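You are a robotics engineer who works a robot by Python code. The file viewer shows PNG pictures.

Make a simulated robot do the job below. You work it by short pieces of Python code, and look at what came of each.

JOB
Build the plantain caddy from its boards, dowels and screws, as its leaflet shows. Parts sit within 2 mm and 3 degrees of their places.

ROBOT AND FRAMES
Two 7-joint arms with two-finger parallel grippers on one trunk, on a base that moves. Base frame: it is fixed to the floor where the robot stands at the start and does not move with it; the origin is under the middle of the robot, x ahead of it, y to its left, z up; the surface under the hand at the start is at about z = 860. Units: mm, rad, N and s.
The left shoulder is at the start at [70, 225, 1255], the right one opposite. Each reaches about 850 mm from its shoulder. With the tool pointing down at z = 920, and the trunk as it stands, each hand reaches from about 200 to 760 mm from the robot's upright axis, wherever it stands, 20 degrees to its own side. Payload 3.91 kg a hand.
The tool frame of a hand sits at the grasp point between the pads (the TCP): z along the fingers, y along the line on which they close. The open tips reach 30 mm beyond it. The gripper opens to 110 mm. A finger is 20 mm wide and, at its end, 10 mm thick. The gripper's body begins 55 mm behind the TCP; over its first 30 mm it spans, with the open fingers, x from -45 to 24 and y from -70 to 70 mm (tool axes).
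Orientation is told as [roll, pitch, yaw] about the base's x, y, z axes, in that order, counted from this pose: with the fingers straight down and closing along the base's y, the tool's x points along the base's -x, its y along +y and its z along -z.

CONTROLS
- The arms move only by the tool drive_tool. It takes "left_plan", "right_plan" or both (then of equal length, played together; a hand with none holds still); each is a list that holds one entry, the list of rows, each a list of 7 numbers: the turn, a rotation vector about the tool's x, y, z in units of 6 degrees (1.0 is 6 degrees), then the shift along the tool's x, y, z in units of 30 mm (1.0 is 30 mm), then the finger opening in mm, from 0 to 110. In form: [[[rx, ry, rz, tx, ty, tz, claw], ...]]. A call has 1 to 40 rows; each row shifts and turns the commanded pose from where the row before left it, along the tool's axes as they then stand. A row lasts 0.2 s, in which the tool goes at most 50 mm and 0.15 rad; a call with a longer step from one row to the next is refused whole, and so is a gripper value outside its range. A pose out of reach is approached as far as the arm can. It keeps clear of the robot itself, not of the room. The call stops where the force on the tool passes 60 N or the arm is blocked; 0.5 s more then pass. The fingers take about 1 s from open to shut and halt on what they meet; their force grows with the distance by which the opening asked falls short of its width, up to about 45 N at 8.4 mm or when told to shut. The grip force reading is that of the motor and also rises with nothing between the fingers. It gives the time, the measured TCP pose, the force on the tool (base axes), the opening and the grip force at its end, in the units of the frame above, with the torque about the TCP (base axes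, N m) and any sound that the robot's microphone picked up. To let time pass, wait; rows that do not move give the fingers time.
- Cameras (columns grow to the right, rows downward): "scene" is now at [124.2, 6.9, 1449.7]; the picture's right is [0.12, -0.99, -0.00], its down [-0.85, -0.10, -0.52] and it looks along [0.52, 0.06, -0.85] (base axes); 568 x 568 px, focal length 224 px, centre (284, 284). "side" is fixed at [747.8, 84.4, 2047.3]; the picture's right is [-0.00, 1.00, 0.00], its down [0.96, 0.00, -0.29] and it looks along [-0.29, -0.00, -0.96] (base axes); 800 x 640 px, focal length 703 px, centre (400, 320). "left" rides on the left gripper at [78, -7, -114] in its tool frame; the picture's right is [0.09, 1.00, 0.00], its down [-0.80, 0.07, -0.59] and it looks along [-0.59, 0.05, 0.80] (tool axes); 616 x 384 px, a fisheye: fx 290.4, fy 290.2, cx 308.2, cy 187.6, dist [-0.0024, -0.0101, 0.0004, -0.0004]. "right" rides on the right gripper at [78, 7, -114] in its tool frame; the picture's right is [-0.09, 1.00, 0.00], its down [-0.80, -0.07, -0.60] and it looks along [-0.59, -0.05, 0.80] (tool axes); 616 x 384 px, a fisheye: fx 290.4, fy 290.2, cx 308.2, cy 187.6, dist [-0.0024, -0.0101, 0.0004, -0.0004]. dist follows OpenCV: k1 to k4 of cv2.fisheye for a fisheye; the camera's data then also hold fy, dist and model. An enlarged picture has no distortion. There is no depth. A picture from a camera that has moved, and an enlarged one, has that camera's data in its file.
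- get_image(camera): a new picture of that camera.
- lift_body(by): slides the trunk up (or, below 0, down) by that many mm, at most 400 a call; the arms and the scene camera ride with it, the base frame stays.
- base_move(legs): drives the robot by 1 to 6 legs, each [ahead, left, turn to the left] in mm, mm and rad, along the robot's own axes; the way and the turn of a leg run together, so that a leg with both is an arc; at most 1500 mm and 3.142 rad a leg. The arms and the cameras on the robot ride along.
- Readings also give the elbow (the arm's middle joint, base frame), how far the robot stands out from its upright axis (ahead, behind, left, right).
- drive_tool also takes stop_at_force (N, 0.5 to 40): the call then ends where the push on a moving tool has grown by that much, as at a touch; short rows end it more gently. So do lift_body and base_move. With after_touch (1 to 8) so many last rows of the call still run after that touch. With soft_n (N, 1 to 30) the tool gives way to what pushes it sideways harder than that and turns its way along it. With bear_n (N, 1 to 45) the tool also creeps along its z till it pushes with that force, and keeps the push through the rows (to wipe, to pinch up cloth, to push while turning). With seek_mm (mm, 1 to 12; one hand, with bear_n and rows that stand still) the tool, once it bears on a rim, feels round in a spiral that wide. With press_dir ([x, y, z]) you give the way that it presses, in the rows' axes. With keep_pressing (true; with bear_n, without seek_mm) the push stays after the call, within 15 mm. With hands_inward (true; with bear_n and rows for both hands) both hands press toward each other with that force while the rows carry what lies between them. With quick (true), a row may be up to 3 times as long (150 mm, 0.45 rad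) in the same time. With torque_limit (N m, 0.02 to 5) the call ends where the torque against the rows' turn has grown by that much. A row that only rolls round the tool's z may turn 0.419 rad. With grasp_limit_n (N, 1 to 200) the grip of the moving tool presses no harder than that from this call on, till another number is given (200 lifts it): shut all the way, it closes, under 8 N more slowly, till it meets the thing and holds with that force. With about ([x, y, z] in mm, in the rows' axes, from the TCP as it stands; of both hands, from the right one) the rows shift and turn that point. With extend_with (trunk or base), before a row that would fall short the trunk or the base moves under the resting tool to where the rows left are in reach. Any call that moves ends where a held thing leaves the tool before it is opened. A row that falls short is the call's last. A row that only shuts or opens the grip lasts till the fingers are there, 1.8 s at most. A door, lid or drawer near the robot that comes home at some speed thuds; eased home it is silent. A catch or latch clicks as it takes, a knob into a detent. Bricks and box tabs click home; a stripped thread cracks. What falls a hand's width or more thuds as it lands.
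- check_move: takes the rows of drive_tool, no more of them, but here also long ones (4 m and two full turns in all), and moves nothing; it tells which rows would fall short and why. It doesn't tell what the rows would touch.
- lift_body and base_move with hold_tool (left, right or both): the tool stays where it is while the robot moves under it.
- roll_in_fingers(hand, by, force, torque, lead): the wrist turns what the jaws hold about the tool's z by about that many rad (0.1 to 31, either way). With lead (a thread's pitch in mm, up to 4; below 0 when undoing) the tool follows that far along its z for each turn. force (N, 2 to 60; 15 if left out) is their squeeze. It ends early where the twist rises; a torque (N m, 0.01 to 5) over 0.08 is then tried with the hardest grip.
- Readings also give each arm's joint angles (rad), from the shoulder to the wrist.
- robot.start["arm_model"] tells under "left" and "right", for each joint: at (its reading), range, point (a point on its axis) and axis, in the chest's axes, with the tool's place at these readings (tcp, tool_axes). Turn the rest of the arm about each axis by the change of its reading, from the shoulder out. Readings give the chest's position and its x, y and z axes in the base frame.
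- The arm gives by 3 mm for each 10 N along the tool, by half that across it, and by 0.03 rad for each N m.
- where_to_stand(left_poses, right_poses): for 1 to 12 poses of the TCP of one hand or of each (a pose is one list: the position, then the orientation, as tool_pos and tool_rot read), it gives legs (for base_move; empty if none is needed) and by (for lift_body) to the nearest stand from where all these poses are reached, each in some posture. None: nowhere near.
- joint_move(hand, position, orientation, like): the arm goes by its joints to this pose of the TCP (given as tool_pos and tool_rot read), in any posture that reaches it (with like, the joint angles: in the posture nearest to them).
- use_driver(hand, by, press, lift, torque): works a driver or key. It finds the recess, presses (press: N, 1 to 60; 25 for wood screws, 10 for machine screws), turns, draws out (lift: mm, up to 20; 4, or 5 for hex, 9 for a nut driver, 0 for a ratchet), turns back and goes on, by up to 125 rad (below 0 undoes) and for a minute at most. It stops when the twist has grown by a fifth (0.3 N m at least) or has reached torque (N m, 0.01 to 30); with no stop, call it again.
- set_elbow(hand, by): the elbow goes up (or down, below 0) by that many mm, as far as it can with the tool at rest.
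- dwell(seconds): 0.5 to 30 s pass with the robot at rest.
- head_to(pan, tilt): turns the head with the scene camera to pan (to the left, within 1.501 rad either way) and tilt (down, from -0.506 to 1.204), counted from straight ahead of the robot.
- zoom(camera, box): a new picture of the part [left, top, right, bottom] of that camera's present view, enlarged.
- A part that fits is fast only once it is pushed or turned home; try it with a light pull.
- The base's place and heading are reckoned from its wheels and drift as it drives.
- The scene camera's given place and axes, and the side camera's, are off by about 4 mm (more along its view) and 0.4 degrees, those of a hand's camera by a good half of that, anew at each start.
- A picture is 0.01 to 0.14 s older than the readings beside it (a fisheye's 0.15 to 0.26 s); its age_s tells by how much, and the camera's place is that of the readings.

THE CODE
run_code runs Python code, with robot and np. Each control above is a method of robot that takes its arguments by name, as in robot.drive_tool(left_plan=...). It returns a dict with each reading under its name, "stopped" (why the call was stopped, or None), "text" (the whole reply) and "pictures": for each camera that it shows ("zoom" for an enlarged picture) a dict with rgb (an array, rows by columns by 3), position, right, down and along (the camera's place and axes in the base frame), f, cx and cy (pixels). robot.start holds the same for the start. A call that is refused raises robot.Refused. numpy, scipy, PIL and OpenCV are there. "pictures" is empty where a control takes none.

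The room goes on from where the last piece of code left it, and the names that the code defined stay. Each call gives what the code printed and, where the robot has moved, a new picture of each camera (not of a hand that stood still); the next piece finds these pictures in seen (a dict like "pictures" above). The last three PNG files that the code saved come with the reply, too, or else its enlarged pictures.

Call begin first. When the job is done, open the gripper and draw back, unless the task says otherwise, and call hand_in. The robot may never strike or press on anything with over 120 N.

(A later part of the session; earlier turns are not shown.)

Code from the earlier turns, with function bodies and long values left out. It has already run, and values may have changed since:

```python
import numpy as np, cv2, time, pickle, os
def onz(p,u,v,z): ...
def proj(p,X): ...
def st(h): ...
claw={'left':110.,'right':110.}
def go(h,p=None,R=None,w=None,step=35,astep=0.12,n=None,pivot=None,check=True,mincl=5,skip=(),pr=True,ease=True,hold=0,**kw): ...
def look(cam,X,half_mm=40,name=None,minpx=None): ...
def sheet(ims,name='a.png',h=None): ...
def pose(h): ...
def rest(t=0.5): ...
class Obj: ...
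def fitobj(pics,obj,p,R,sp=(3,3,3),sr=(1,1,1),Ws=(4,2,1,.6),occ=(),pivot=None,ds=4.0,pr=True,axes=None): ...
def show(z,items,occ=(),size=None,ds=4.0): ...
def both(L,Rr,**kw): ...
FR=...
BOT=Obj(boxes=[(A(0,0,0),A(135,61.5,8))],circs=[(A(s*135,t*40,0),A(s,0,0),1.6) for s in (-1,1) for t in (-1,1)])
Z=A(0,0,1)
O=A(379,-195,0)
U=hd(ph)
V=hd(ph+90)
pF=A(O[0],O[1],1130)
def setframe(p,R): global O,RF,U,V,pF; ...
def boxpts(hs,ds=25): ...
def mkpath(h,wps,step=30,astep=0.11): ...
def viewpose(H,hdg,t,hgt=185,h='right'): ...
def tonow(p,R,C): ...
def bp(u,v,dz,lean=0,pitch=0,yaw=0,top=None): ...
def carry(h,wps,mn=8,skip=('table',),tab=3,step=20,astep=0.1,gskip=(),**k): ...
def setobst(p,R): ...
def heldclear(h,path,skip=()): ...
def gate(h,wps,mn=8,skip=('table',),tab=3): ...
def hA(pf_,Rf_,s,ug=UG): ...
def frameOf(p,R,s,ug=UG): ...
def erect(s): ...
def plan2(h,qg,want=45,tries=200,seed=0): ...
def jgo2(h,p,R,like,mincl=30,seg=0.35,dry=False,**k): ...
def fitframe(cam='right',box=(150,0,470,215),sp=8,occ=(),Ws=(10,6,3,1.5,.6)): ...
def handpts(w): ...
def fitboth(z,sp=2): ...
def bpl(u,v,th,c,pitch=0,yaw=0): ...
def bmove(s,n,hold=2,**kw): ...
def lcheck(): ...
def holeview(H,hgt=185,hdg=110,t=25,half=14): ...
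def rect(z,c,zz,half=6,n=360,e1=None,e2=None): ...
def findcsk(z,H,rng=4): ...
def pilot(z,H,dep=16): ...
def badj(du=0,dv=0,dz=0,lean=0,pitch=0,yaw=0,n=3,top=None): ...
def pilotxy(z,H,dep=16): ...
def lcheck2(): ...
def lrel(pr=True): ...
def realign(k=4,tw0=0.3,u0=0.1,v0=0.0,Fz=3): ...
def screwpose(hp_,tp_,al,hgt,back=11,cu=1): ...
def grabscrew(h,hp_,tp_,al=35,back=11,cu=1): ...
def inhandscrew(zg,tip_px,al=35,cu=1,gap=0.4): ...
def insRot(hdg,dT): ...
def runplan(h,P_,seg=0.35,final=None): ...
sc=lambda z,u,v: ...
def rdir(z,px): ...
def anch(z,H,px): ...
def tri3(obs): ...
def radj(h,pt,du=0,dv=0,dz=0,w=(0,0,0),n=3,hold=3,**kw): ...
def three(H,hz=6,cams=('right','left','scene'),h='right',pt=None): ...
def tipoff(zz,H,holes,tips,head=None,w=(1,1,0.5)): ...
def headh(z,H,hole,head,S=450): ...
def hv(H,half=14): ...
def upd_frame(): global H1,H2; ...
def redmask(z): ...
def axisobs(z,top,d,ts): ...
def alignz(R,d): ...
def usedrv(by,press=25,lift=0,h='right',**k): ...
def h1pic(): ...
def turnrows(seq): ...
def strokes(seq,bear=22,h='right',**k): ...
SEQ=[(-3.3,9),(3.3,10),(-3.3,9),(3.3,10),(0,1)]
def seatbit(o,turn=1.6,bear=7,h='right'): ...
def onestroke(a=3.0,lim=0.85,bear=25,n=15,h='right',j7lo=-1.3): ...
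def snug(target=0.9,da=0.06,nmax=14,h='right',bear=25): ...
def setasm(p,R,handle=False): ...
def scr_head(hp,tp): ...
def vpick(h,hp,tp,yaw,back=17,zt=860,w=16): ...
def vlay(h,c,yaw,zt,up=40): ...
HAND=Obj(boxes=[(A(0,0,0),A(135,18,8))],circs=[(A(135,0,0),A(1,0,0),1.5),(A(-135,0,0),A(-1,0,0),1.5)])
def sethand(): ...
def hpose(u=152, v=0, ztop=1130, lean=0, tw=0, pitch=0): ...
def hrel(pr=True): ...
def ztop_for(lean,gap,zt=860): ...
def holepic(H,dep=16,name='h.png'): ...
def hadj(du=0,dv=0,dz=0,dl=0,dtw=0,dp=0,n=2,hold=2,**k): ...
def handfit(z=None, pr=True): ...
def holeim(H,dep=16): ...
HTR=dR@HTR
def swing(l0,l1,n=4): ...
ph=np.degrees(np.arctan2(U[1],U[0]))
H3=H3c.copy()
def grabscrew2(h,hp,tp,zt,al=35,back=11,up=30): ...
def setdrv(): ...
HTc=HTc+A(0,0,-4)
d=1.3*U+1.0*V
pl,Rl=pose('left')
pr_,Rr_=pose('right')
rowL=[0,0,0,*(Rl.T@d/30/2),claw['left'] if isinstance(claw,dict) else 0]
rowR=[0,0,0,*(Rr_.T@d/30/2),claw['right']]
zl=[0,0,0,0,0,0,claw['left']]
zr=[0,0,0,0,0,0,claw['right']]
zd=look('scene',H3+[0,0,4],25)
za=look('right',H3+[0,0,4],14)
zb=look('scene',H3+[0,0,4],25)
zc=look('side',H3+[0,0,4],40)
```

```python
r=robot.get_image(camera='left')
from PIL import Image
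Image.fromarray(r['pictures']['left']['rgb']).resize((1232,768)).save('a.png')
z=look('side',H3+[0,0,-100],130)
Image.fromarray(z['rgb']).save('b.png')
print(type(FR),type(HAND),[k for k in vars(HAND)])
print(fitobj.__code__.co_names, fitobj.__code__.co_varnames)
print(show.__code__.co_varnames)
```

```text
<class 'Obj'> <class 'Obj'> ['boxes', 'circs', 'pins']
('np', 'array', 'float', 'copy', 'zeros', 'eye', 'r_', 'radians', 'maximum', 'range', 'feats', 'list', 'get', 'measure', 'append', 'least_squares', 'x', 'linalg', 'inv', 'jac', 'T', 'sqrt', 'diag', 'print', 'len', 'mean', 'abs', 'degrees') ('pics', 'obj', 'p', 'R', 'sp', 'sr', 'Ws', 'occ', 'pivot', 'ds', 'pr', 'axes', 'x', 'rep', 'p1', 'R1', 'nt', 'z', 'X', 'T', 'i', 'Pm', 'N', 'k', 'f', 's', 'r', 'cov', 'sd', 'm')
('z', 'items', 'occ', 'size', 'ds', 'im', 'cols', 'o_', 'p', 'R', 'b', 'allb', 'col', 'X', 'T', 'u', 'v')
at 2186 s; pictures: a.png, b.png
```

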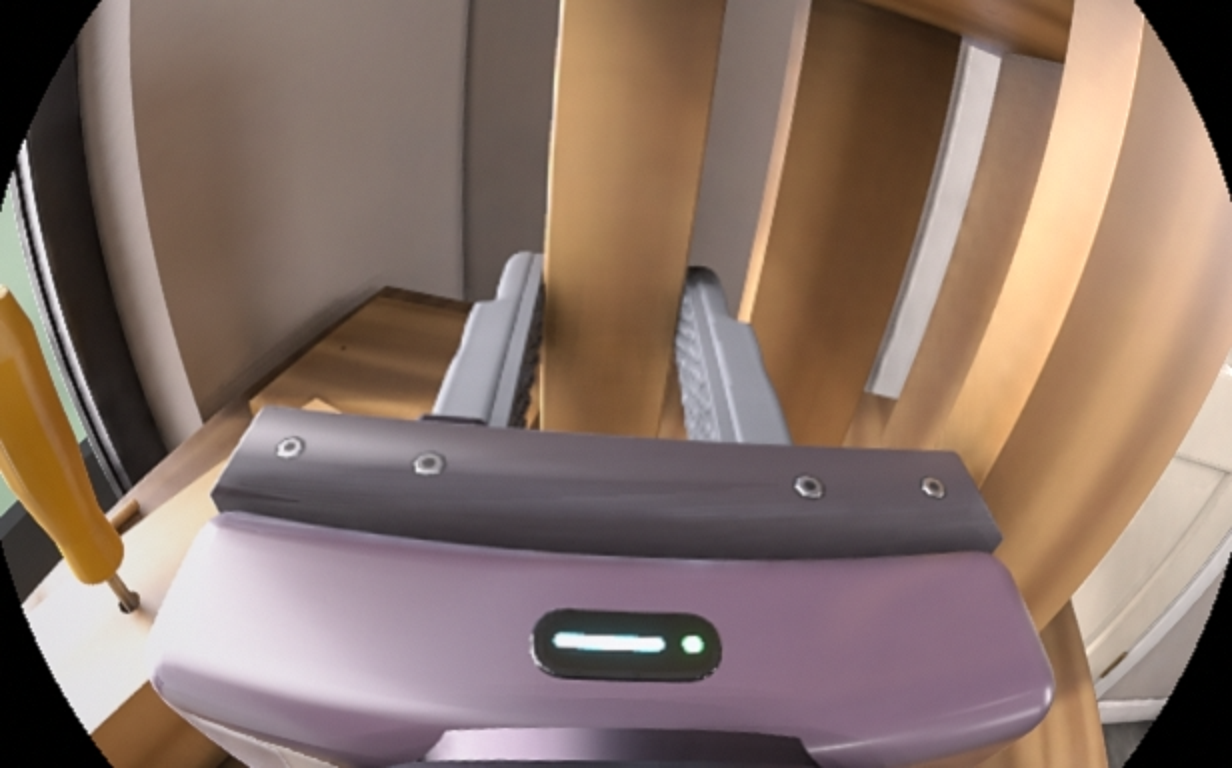

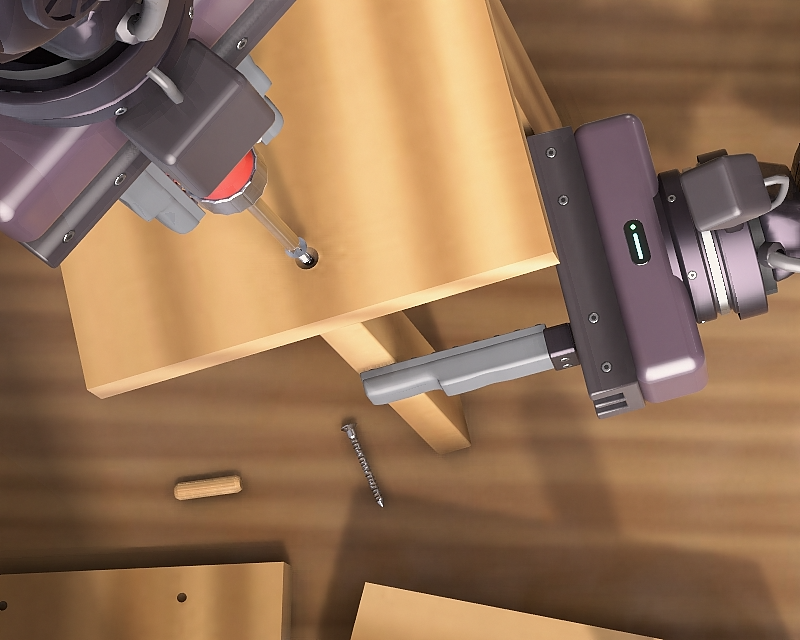

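```python
print(FR.boxes); print(HAND.boxes); print(BOT.boxes); print(pF,RF,O,U,V,ph)
print(FR.circs[:3])
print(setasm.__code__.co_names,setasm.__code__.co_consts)
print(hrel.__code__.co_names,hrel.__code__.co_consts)
```

```text
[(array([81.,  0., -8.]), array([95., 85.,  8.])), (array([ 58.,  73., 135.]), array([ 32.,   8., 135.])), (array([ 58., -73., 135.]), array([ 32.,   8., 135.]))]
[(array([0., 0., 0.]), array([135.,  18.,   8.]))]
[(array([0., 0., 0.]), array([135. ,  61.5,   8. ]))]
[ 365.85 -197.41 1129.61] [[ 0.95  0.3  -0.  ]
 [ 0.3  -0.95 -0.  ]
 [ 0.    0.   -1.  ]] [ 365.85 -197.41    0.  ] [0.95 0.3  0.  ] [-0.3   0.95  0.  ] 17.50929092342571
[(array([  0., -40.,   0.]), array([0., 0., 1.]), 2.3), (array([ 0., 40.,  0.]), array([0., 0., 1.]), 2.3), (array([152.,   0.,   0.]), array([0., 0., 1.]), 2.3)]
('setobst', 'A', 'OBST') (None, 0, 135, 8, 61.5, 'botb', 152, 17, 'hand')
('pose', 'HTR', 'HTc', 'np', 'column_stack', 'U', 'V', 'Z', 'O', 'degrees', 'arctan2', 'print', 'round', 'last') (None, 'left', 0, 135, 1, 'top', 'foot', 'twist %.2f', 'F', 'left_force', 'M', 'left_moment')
at 2186 s; pictures: none, as the robot has not moved
```

```python
zs_=look('side',H3+[0,0,-100],130)
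import copy
def mkobj(boxes,circs=()):
    o=copy.copy(HAND); o.boxes=[(np.array(c,float),np.array(h,float)) for c,h in boxes]; o.circs=list(circs); o.pins=[]; return o
# manual, sub-pixel edge measure helper
from scipy import ndimage as ni
def edgefit(z,P0,P1,W=6,n=25,ch=None):
    """measure image edge near the projected 3D segment; returns list of (px)"""
    g=z['rgb'].astype(float)
    out=[]
    for t in np.linspace(0,1,n):
        X=P0+(P1-P0)*t
        a=np.array(proj(z,X),float).ravel()[:2]; b=np.array(proj(z,X+(P1-P0)*1e-3),float).ravel()[:2]
        tg=(b-a)/np.linalg.norm(b-a); nr=np.array([-tg[1],tg[0]])
        s=np.arange(-W,W+.01,0.25)
        pr=0
        for k in (-1.5,0,1.5):
            pts=a[None]+s[:,None]*nr[None]+k*tg[None]
            pr=pr+np.stack([ni.map_coordinates(g[...,c],[pts[:,1],pts[:,0]],order=1) for c in range(3)],1)
        d=np.linalg.norm(ni.gaussian_filter1d(pr,3,axis=0,order=1),axis=1)
        i=np.argmax(d[4:-4])+4
        out.append((a+s[i]*nr,s[i],d[i],X))
    return out
Aonly=mkobj([FR.boxes[0]])
im=show(zs_,[(Aonly,pF,RF),(HAND,O+152*U+995*Z,np.column_stack([Z,U,V]))])
print(type(im))
```

```text
<class 'numpy.ndarray'>
at 2186 s; pictures: 2641_zoom.png
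```

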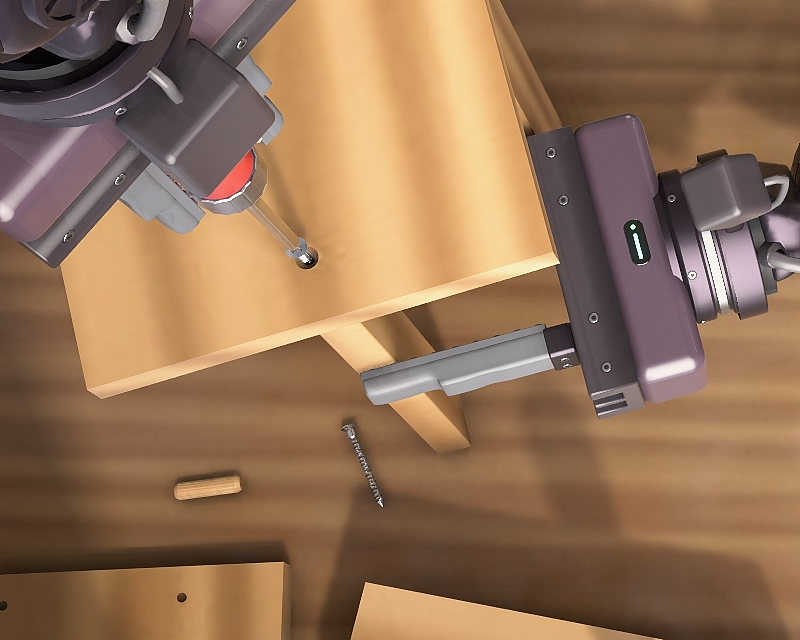

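```python
c=onz(zs_,306.5,258.5,1146); print(c,H3)
pA=pF+(c-H3)
res=fitobj([zs_],Aonly,pA,RF,sp=(3,3,5),sr=(0.01,0.01,1),Ws=(3,2,1,0.6),ds=2.0)
pA,RA=res[0],res[1]
print(pA,RA)
Ua,Va=RA[:,0],-RA[:,1]
ph0=pA+152*Ua-135*Z; Rh0=np.column_stack([Z,Ua,Va])
Image.fromarray(show(zs_,[(Aonly,pA,RA),(HAND,ph0,Rh0)])).save('a.png')
```

```text
[ 511.93 -163.19 1146.  ] [ 510.72 -151.68 1146.  ]
fit n [343] in 0.90 d [-0.71 -0.4  -1.41] rot [ 0.   -0.   -0.01] sd [0.06 0.07 0.24] [0.01 0.01 0.02]
[ 366.35 -209.32 1128.2 ] [[ 0.95  0.3   0.  ]
 [ 0.3  -0.95  0.  ]
 [ 0.    0.   -1.  ]]
at 2186 s; pictures: a.png
```

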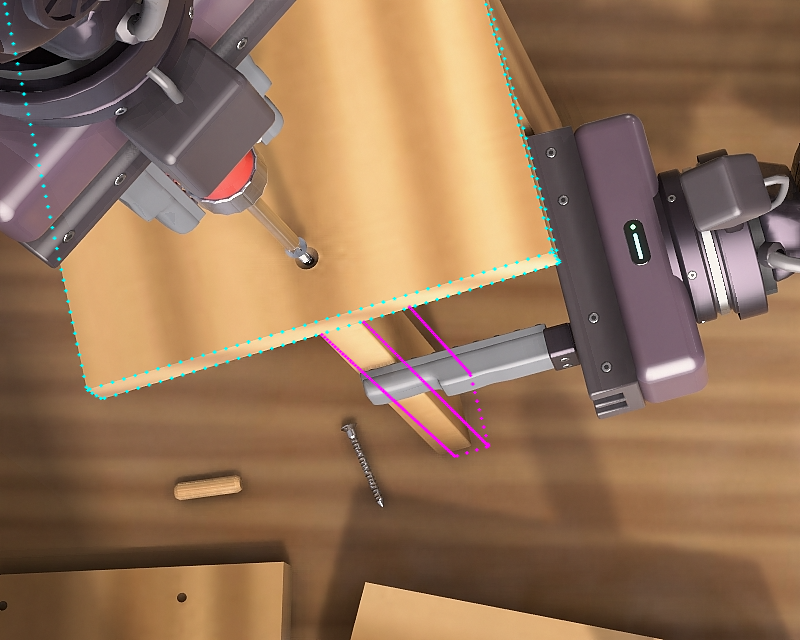

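```python
zw=look('side',O+70*U+1040*Z,165)
FRB=mkobj(list(FR.boxes)+[((0,0,135),(8,61.5,135))])
Image.fromarray(show(zw,[(FRB,pA,RA),(HAND,ph0,Rh0)],ds=8)).save('a.png')
z2=look('side',O+50*U+80*V+1000*Z,60)
Image.fromarray(show(z2,[(FRB,pA,RA)],ds=8)).save('b.png')
z3=look('side',O+160*U+1000*Z,60)
Image.fromarray(show(z3,[(FRB,pA,RA),(HAND,ph0,Rh0)],ds=8)).save('c.png')
```

```text
at 2186 s; pictures: a.png, b.png, c.png
```

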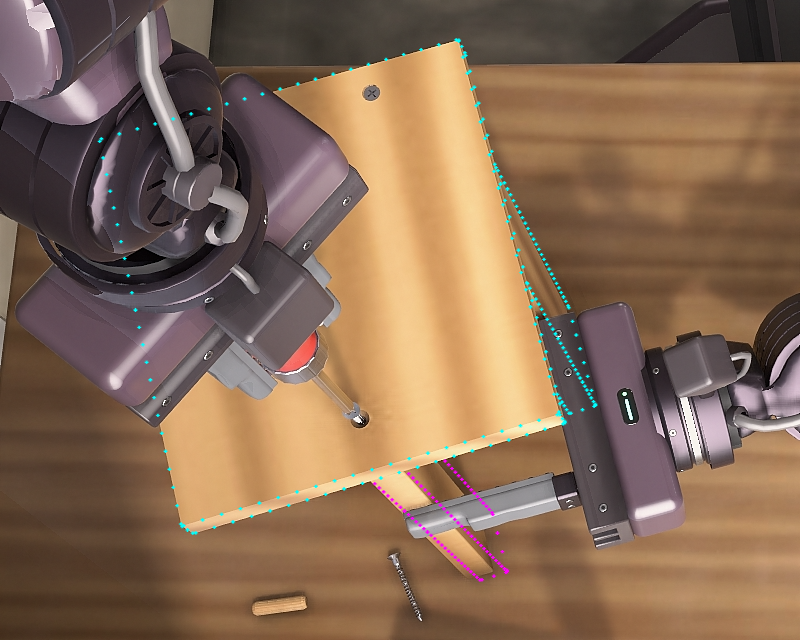

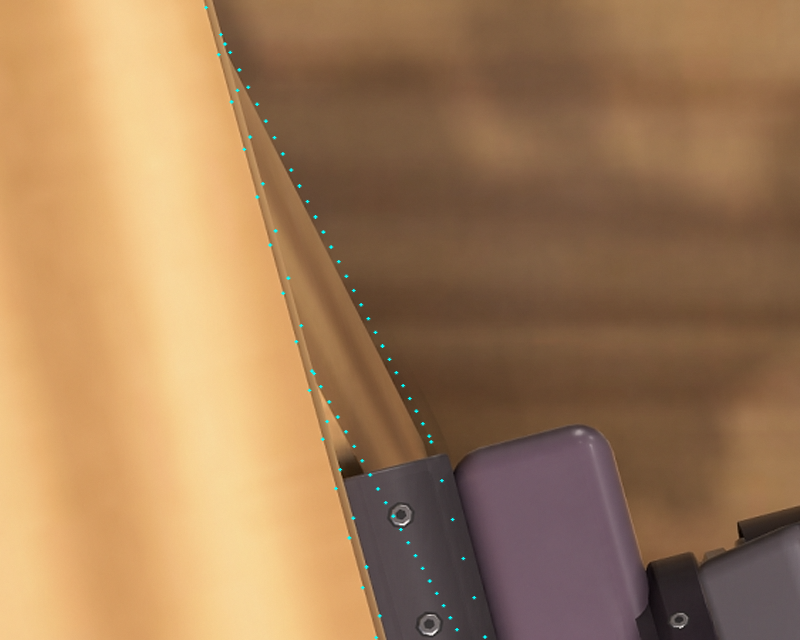

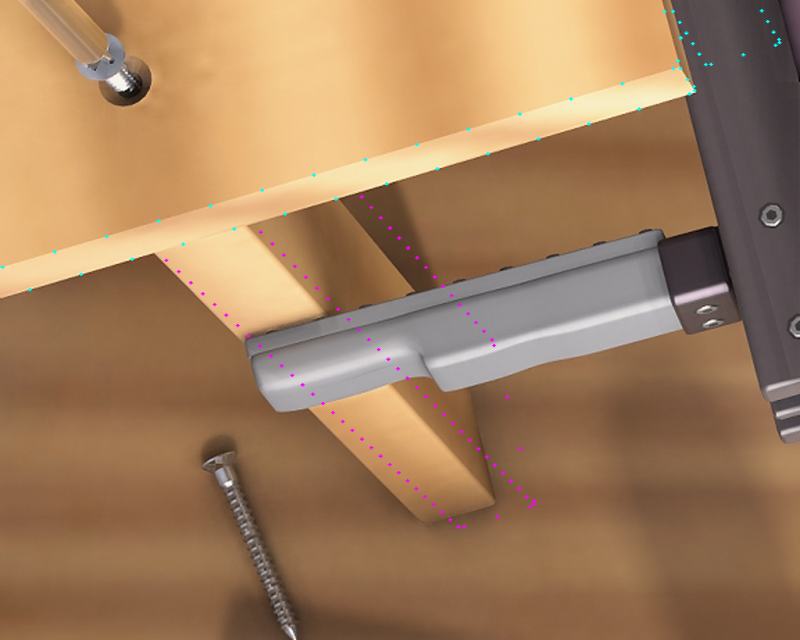

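```python
from scipy.optimize import least_squares
from scipy.spatial.transform import Rotation as Rot
def handfit(z,pA,RA,x0=(-1,-1,0,1.2,0),show_=True,W=7,segs=None):
    Ua,Va=RA[:,0],-RA[:,1]; Za=-RA[:,2]
    def P(x,u,v,d):  # d = distance below the top
        R=Rot.from_rotvec(np.radians(x[2])*Va-np.radians(x[3])*Ua+np.radians(x[4])*Za).as_matrix()
        return pA+(152+x[0])*Ua+x[1]*Va+R@(u*Ua+v*Va-d*Za)
    segs=segs or [((18,-8,28),(18,-8,85)),((18,8,28),(18,8,85)),((18,-8,160),(18,-8,265)),((18,8,170),(18,8,262)),((-18,8,150),(-18,8,215)),((16,8,270),(-8,8,270)),((18,-6,270),(18,6,270))]
    x=np.array(x0,float)
    for Wk in (W,4,2.5):
        obs=[]
        for a,b in segs:
            for (px,s,g,X),t in zip(edgefit(z,P(x,*a),P(x,*b),W=Wk,n=14),np.linspace(0,1,14)):
                obs.append((px,np.array(a)+(np.array(b)-np.array(a))*t,np.array(b,float)-np.array(a)))
        def f(x):
            r=[]
            for px,c,d in obs:
                a=np.array(proj(z,P(x,*c)),float).ravel()[:2]; b=np.array(proj(z,P(x,*(c+d*1e-3))),float).ravel()[:2]
                tg=(b-a)/np.linalg.norm(b-a); r.append((px-a)@np.array([-tg[1],tg[0]]))
            return np.r_[r,x*np.array([.05,.05,.1,.1,.1])]
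        s=least_squares(f,x,loss='soft_l1',f_scale=0.5); x=s.x
    cov=np.linalg.inv(s.jac.T@s.jac)*0.25
    print('top du,dv %.2f %.2f | foot du %.1f dv %.1f | twist %.2f'%(x[0],x[1],(P(x,0,0,270)-pA)@Ua-152,(P(x,0,0,270)-pA)@Va,x[4]),'sd',np.round(np.sqrt(np.diag(cov)),2),'res',np.round(np.median(abs(s.fun)),2))
    if show_:
        import cv2
        im=z['rgb'].copy()
        for px,c,d in obs: cv2.circle(im,tuple(int(round(v)) for v in px),1,(255,0,255),-1)
        Image.fromarray(im).save('a.png')
    return x
x=handfit(z3,pA,RA,x0=(-1,-1,0,1.25,0))
```

```text
top du,dv -9.59 -5.35 | foot du -1.7 dv -6.9 | twist 0.40 sd [1.08 0.56 0.24 0.13 0.07] res 0.47
at 2186 s; pictures: a.png
```

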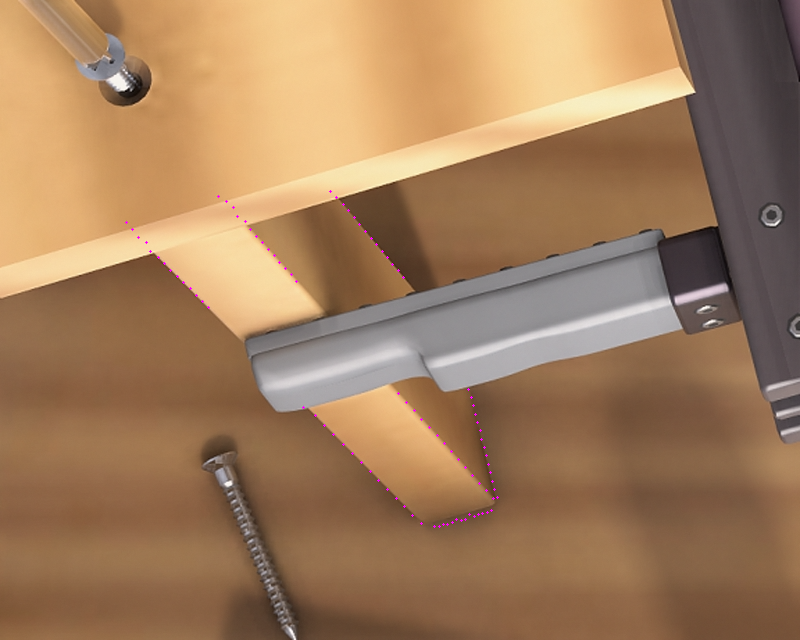

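```python
def rowsto(h,p1,R1,n,hold=2):
    p0,R0=pose(h)
    rows=[]; rvv=Rot.from_matrix(R1@R0.T).as_rotvec(); pc,Rc=p0,R0
    for i in range(1,n+1):
        pn=p0+(p1-p0)*i/n; Rn=Rot.from_rotvec(rvv*i/n).as_matrix()@R0
        rows.append([*(np.degrees(Rot.from_matrix(Rc.T@Rn).as_rotvec())/6),*(Rc.T@(pn-pc)/30),claw[h]])
        pc,Rc=pn,Rn
    return [[float(v) for v in r] for r in rows]+[[0,0,0,0,0,0,claw[h]]]*hold
def leanfix(dl,dtw,dp=0):
    pl,Rl=pose('left'); pr_,Rr_=pose('right')
    foot=np.array([pr_[0],pr_[1],860.])
    dR=Rot.from_rotvec(np.radians(dtw)*Z).as_matrix()@Rot.from_rotvec(np.radians(dl)*U+np.radians(dp)*V).as_matrix()
    head=pr_-np.array([0,0,136.])
    both(rowsto('left',foot+dR@(pl-foot),dR@Rl,6),rowsto('right',pr_+(foot+dR@(head-foot)-head)*[1,1,0],Rr_,6))
    rest(0.6); st('left'); st('right'); hrel()
strokes([(-0.15,2),(0,3)],bear=14)
leanfix(1.05,-1.5)
def remeasure(x0=(-1,-1,0,0.3,0)):
    global pA,RA
    zs_=look('side',H3+[0,0,-100],130)
    res=fitobj([zs_],Aonly,pA,RA,sp=(4,4,0.1),sr=(0.01,0.01,2),Ws=(6,3,2,1,0.6),ds=2.0); pA,RA=res[0],res[1]
    print('A',pA,np.degrees(np.arctan2(RA[1,0],RA[0,0])))
    z3=look('side',O+160*U+1000*Z,60)
    Ua,Va=RA[:,0],-RA[:,1]
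    Image.fromarray(show(z3,[(FRB,pA,RA),(HAND,pA+152*Ua-135*Z,np.column_stack([Z,Ua,Va]))],ds=8)).save('c.png')
    return z3
z3=remeasure()
za=look('right',H3+[0,0,4],14); zb=look('scene',H3+[0,0,4],25)
sheet([za['rgb'][150:450,150:450],zb['rgb'][150:400,150:450]],'b.png',h=450)
```

```text
right p [ 512.1 -149.7 1289.8] z [-0.001, -0.003, -1.0] y [-0.883, 0.47, -0.001] F [-0.2, -1.7, 13.3] M [-0.08, 0.1, 0.02] w 26.7 g 45.3 | q [2.01, 0.26, -1.71, 1.72, -1.49, 0.42, 1.6] el [328.0, -379.0, 1562.0] 
left p [ 506.  -132.7 1028.7] z [0.285, -0.958, 0.042] y [-0.958, -0.285, 0.01] F [2.0, 2.3, 1.4] M [-0.06, 0.34, 0.05] w 35.4 g 45.7 | q [0.65, 0.68, -1.9, 1.54, 0.87, 0.28, -2.22] el [433.0, 307.0, 1242.0] 
right p [ 514.7 -153.9 1290.2] z [0.0, 0.001, -1.0] y [-0.883, 0.47, -0.0] F [-1.7, -0.7, 16.6] M [-0.04, 0.1, -0.02] w 26.7 g 45.4 | q [2.15, 0.25, -1.87, 1.75, -1.32, 0.52, 1.64] el [312.0, -370.0, 1600.0] 
top [ 153.8   -3.  1128.9] foot [151.1  -1.5 858.9] twist -0.94 F [2.0, 2.3, 1.4] M [-0.06, 0.34, 0.05]
fit n [331] in 0.90 d [ 0.72 -0.13  0.01] rot [-0.   -0.   -1.26] sd [0.03 0.05 0.09] [0.01 0.01 0.02]
A [ 367.07 -209.46 1128.2 ] 16.24387881266135
at 2190 s; pictures: scene, right, left, side, c.png, b.png
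```

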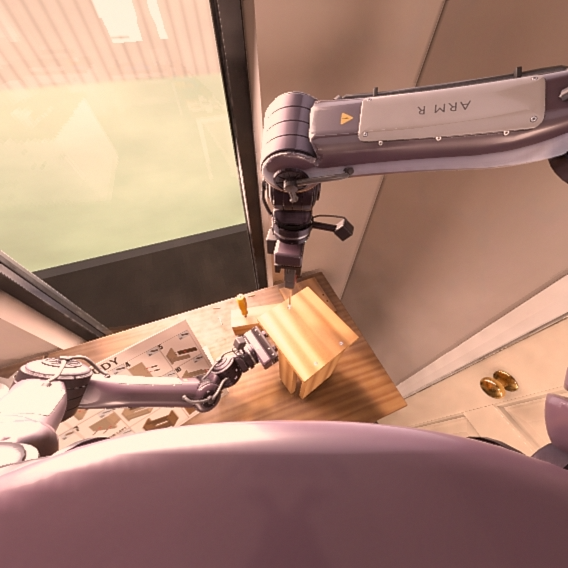

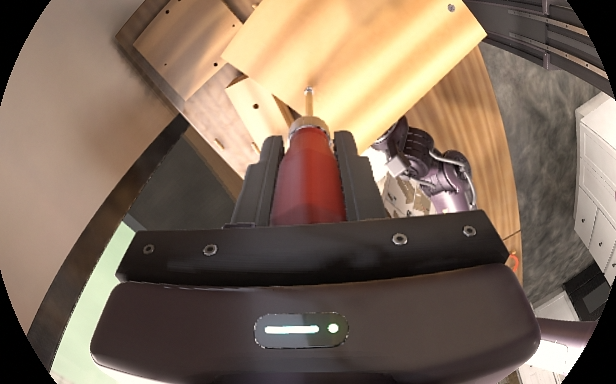

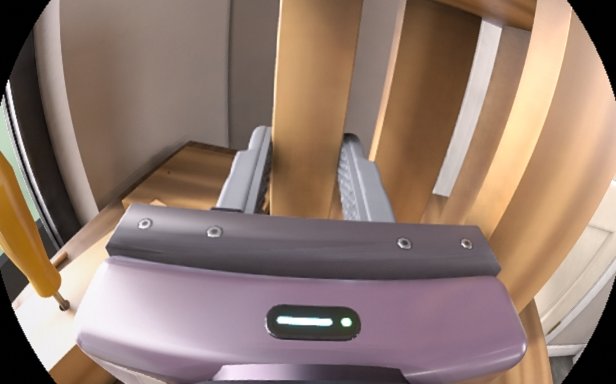

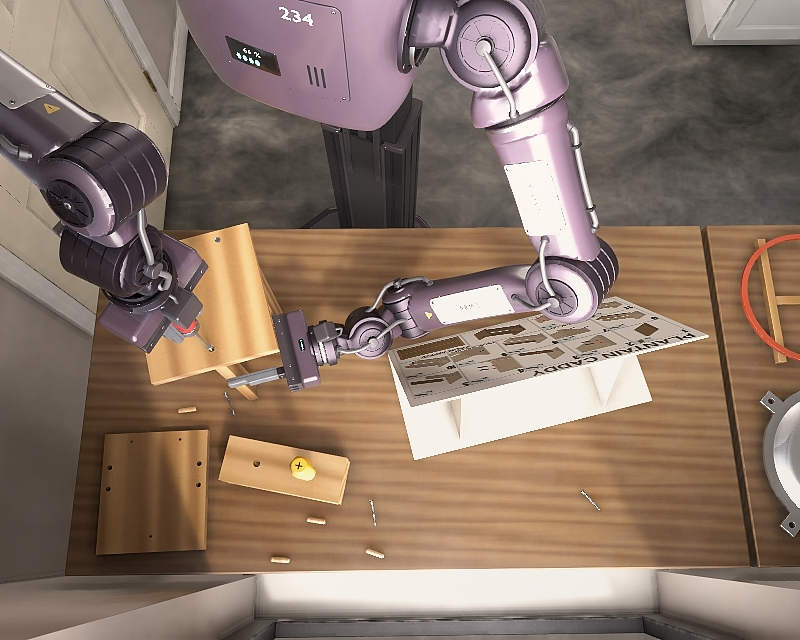

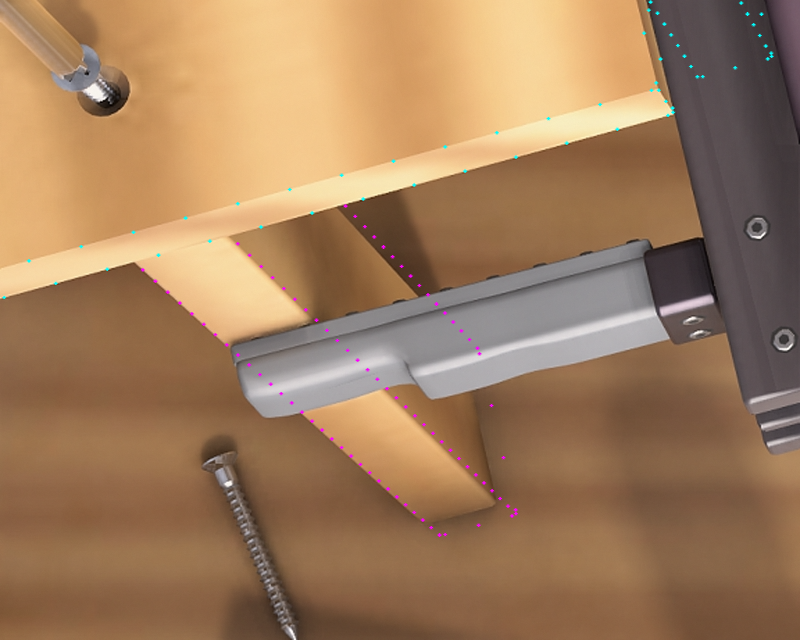

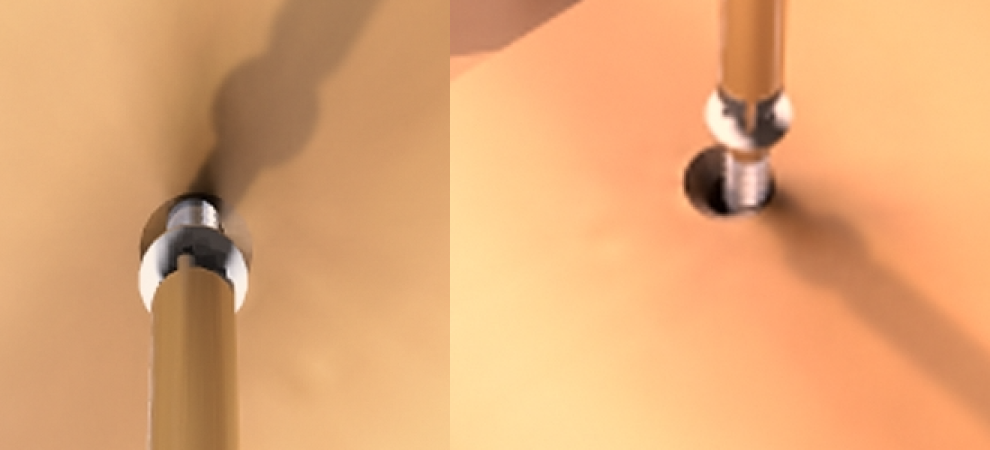

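```python
leanfix(0.35,-0.2)
strokes([(0,4),(0.12,2),(0,1)],bear=24)
for i in range(3):
    strokes(SEQ,bear=25)
hrel()
z3=remeasure()
za=look('right',H3+[2,-3,2],14); zb=look('scene',H3+[2,-3,2],25); zc=look('side',H3+[2,-14,2],40)
sheet([za['rgb'][150:450,150:450],zb['rgb'][150:400,150:450],zc['rgb'][200:450,250:550]],'b.png',h=450)
```

```text
left p [ 506.8 -133.8 1029.7] z [0.28, -0.96, 0.032] y [-0.96, -0.279, 0.011] F [2.4, 4.1, 0.4] M [-0.03, 0.19, 0.1] w 35.4 g 44.8 | q [0.66, 0.68, -1.91, 1.54, 0.86, 0.28, -2.22] el [437.0, 307.0, 1244.0] 
right p [ 514.8 -157.2 1290.9] z [0.004, 0.001, -1.0] y [-0.884, 0.467, -0.003] F [0.0, 0.1, 13.0] M [0.04, 0.05, -0.03] w 26.7 g 44.9 | q [2.2, 0.24, -1.93, 1.77, -1.25, 0.56, 1.66] el [307.0, -368.0, 1610.0] 
top [ 154.1   -5.2 1129.7] foot [151.3  -1.1 859.7] twist -1.28 F [2.4, 4.1, 0.4] M [-0.03, 0.19, 0.1]
right p [ 514.1 -156.3 1291.4] z [0.006, -0.007, -1.0] y [-0.822, 0.569, -0.009] F [-0.8, -1.2, 22.8] M [-0.17, 0.11, 0.05] w 26.7 g 45.5 | q [2.18, 0.24, -1.91, 1.76, -1.28, 0.54, 1.77] el [311.0, -368.0, 1608.0] 
right p [ 513.7 -157.5 1290.3] z [0.001, -0.004, -1.0] y [-0.828, 0.56, -0.003] F [-1.0, -0.5, 22.6] M [-0.18, 0.18, 0.32] w 26.7 g 45.2 | q [2.0, 0.27, -1.71, 1.71, -1.5, 0.41, 1.68] el [328.0, -382.0, 1562.0] 
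right p [ 514.  -156.6 1287.8] z [0.002, -0.005, -1.0] y [-0.828, 0.561, -0.005] F [-0.5, -1.3, 24.9] M [-0.13, 0.14, 0.35] w 26.7 g 44.9 | q [2.0, 0.27, -1.71, 1.71, -1.5, 0.4, 1.69] el [329.0, -381.0, 1561.0] 
right p [ 513.9 -155.3 1285.4] z [0.002, -0.008, -1.0] y [-0.829, 0.559, -0.006] F [-1.8, -2.0, 25.4] M [-0.25, 0.18, 0.41] w 26.7 g 45.2 | q [1.99, 0.27, -1.7, 1.71, -1.5, 0.39, 1.69] el [331.0, -383.0, 1558.0] 
top [ 153.5   -5.2 1129.7] foot [151.7  -1.1 859.7] twist -1.85 F [3.3, 1.3, 0.9] M [0.03, 0.11, -0.32]
fit n [338] in 0.88 d [-0.12 -0.2   0.01] rot [-0.   -0.   -0.82] sd [0.03 0.05 0.09] [0.01 0.01 0.02]
A [ 366.96 -209.66 1128.22] 15.421005618569932
at 2219 s; pictures: scene, right, side, c.png, b.png
```

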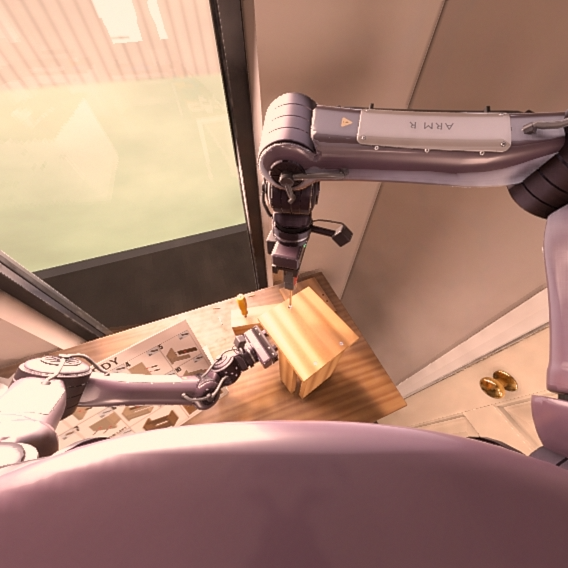

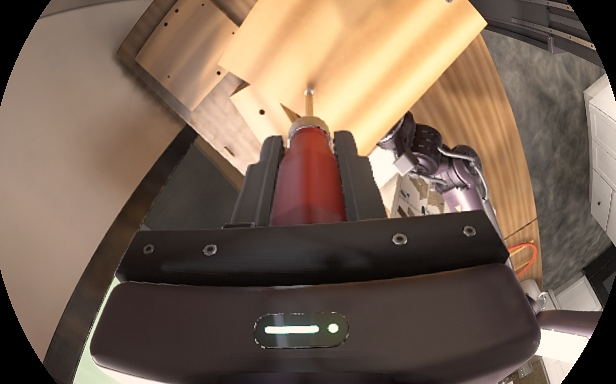

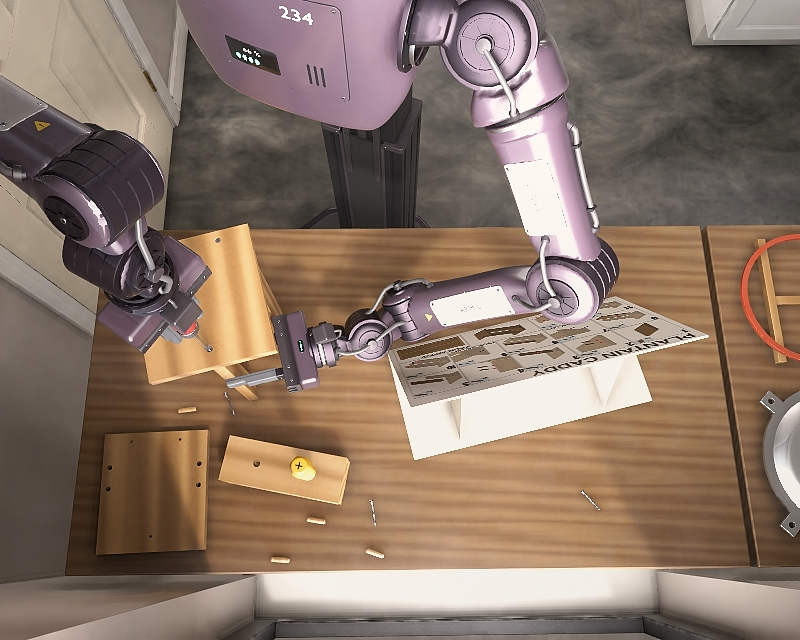

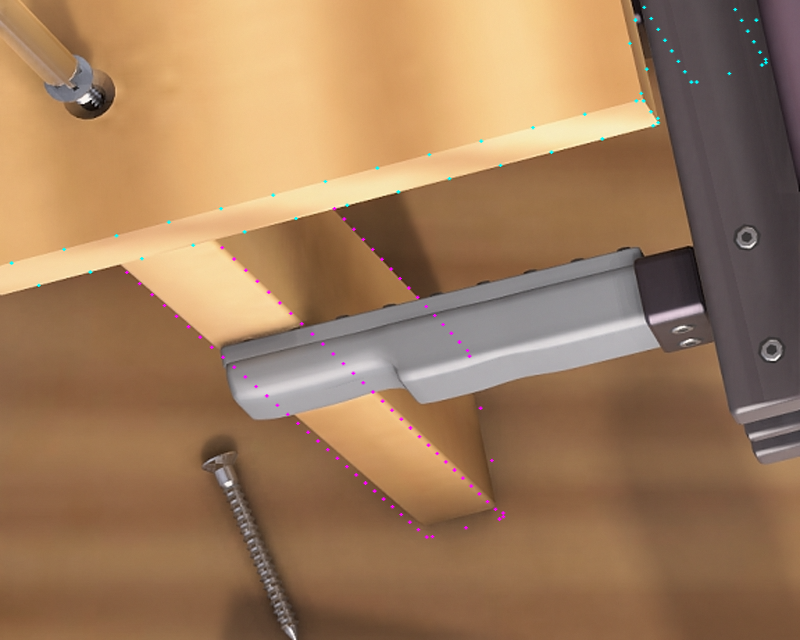

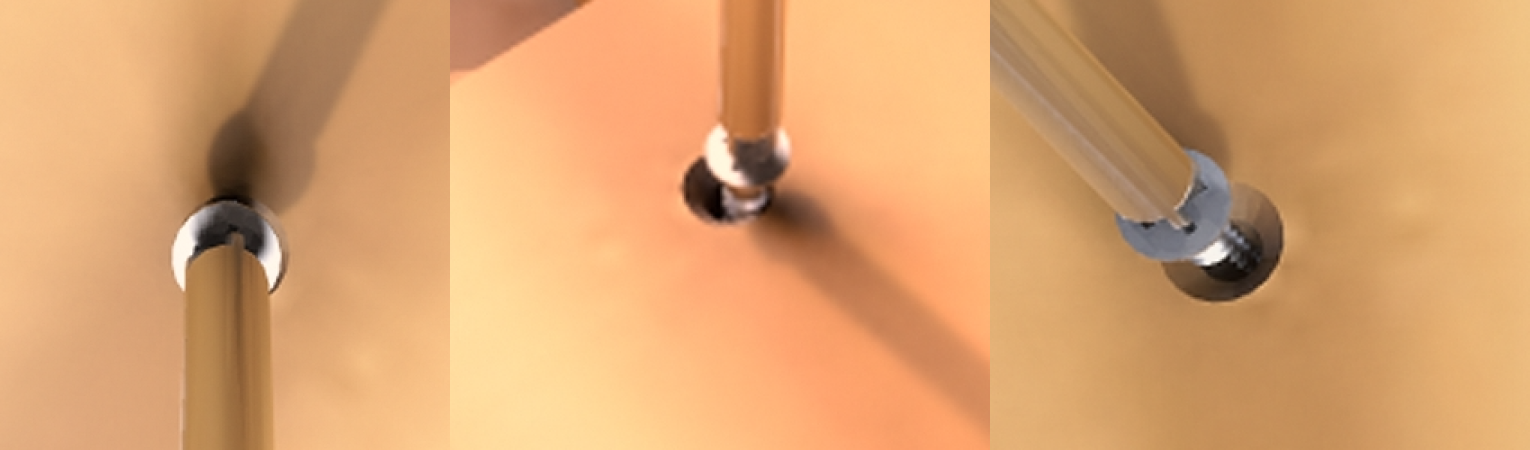

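```python
def hv(name='b.png',H=None,side=np.array([0,-11.5,0])):
    H=H3+[3,-4,0] if H is None else H
    za=look('right',H,14); zb=look('scene',H,25); zc=look('side',H+side,40)
    return [za['rgb'][158:458,158:458],zb['rgb'][184:384,184:384],zc['rgb'][195:445,275:525]]
strokes(SEQ,bear=25)
r1=hv()
onestroke(3.0)
r2=hv()
onestroke(3.0)
r3=hv()
sheet(r1,'a.png',h=400);sheet(r2,'b.png',h=400);sheet(r3,'c.png',h=400)
```

```text
right p [ 513.3 -156.4 1284.4] z [0.002, -0.002, -1.0] y [-0.832, 0.555, -0.003] F [-1.3, -0.8, 24.1] M [-0.23, 0.21, 0.44] w 26.7 g 45.0 | q [1.98, 0.27, -1.7, 1.72, -1.5, 0.38, 1.68] el [334.0, -385.0, 1557.0] 
right p [ 512.9 -157.5 1283.2] z [0.001, -0.003, -1.0] y [-0.822, 0.569, -0.003] F [-2.4, -0.7, 24.6] M [-0.21, 0.26, 0.48] w 26.7 g 44.4 | q [1.98, 0.28, -1.7, 1.72, -1.5, 0.38, 1.7] el [330.0, -384.0, 1554.0] 
right p [ 512.1 -156.1 1281.9] z [0.004, -0.006, -1.0] y [-0.819, 0.573, -0.007] F [-1.5, -1.9, 24.6] M [-0.19, 0.25, 0.47] w 26.7 g 45.4 | q [1.98, 0.27, -1.7, 1.72, -1.5, 0.38, 1.71] el [331.0, -382.0, 1557.0]
at 2241 s; pictures: scene, right, side, a.png, b.png, c.png
```

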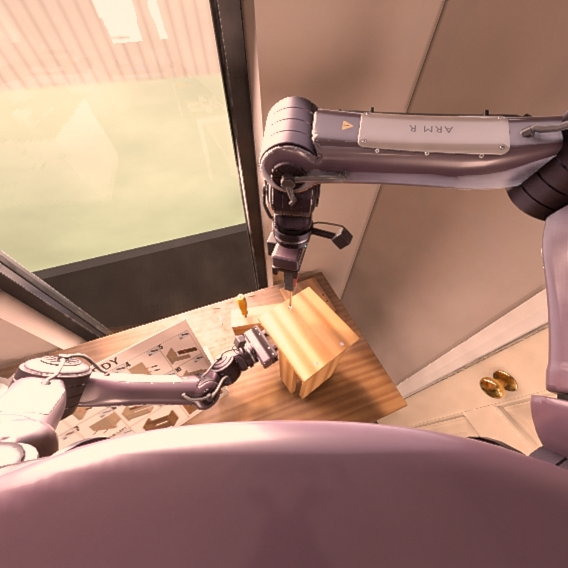

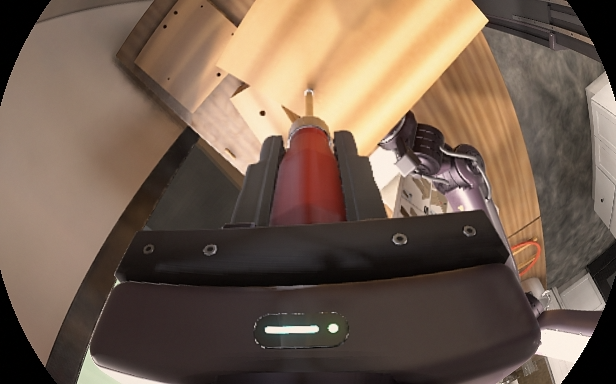

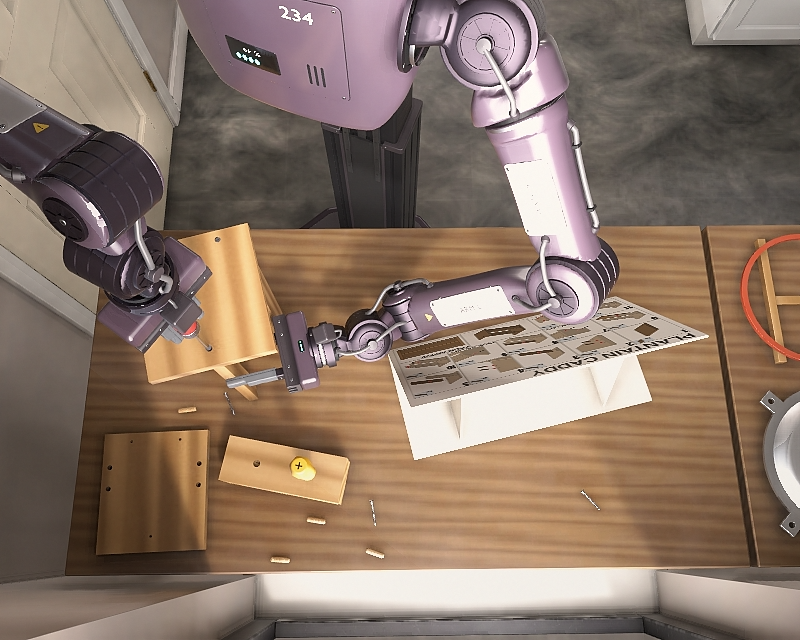

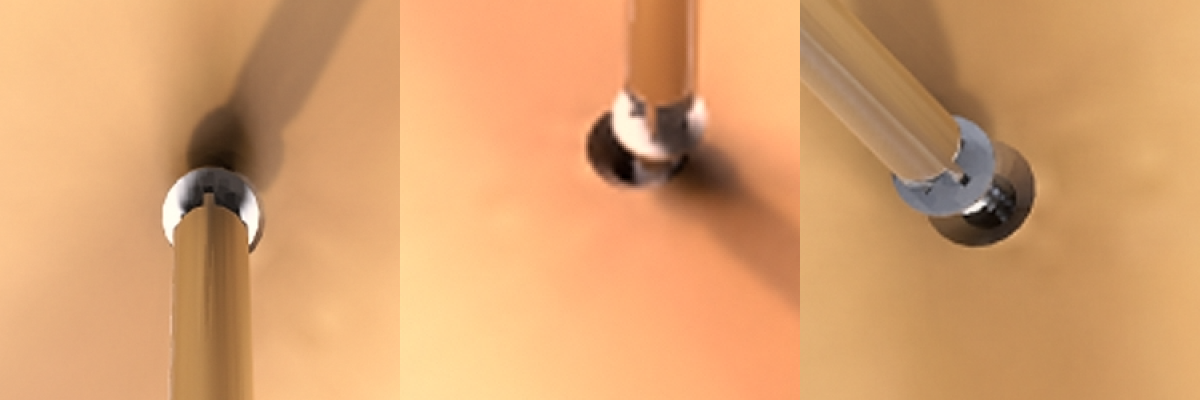

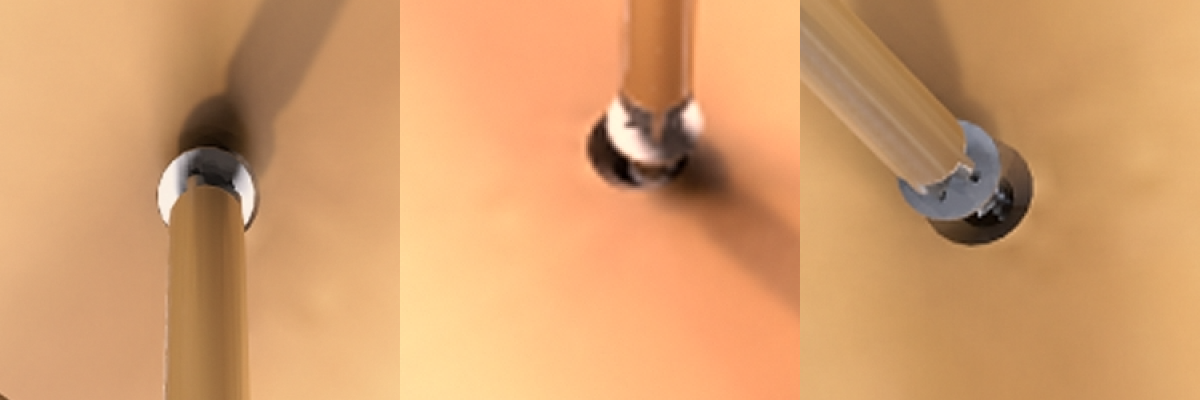

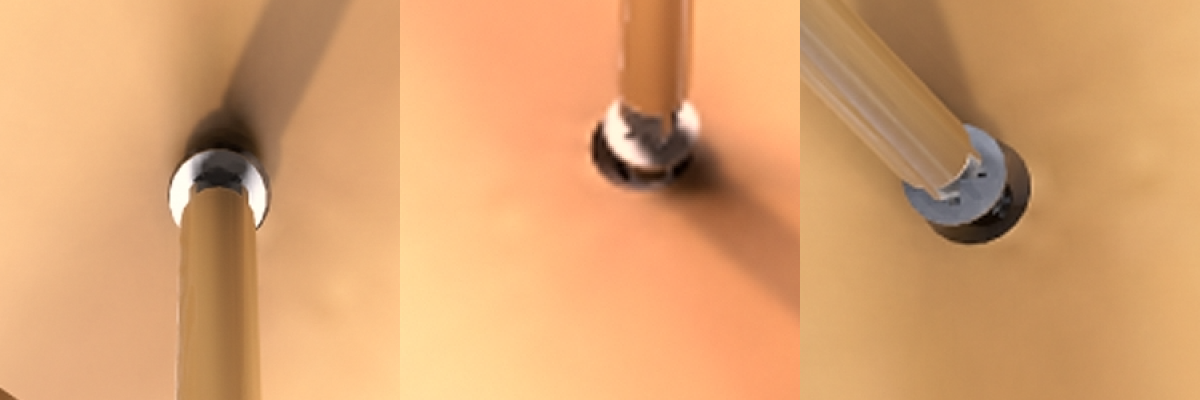

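```python
onestroke(3.0)
r2=hv()
onestroke(3.0)
r3=hv()
sheet(r2,'a.png',h=400);sheet(r3,'b.png',h=400)
hrel()
z3=remeasure()
```

```text
right p [ 514.2 -156.2 1281.4] z [-0.0, -0.011, -1.0] y [-0.824, 0.566, -0.006] F [-0.8, -0.8, 22.5] M [-0.17, 0.16, 0.5] w 26.7 g 45.1 | q [1.98, 0.26, -1.7, 1.71, -1.5, 0.38, 1.7] el [333.0, -381.0, 1552.0] 
right p [ 512.3 -157.2 1282.2] z [0.002, -0.002, -1.0] y [-0.823, 0.568, -0.003] F [-0.6, -2.2, 23.6] M [-0.32, 0.25, 0.5] w 26.7 g 45.3 | q [1.97, 0.28, -1.7, 1.72, -1.5, 0.37, 1.7] el [331.0, -382.0, 1555.0] 
top [ 152.9   -5.3 1129.7] foot [151.9  -1.1 859.7] twist -2.08 F [3.5, 4.8, -0.7] M [0.03, -0.03, -0.37]
fit n [332] in 0.89 d [-1.32 -0.54  0.  ] rot [-0.   -0.   -0.17] sd [0.03 0.05 0.09] [0.01 0.01 0.02]
A [ 365.63 -210.2  1128.22] 15.247669789737397
at 2254 s; pictures: scene, side, a.png, b.png, c.png
```

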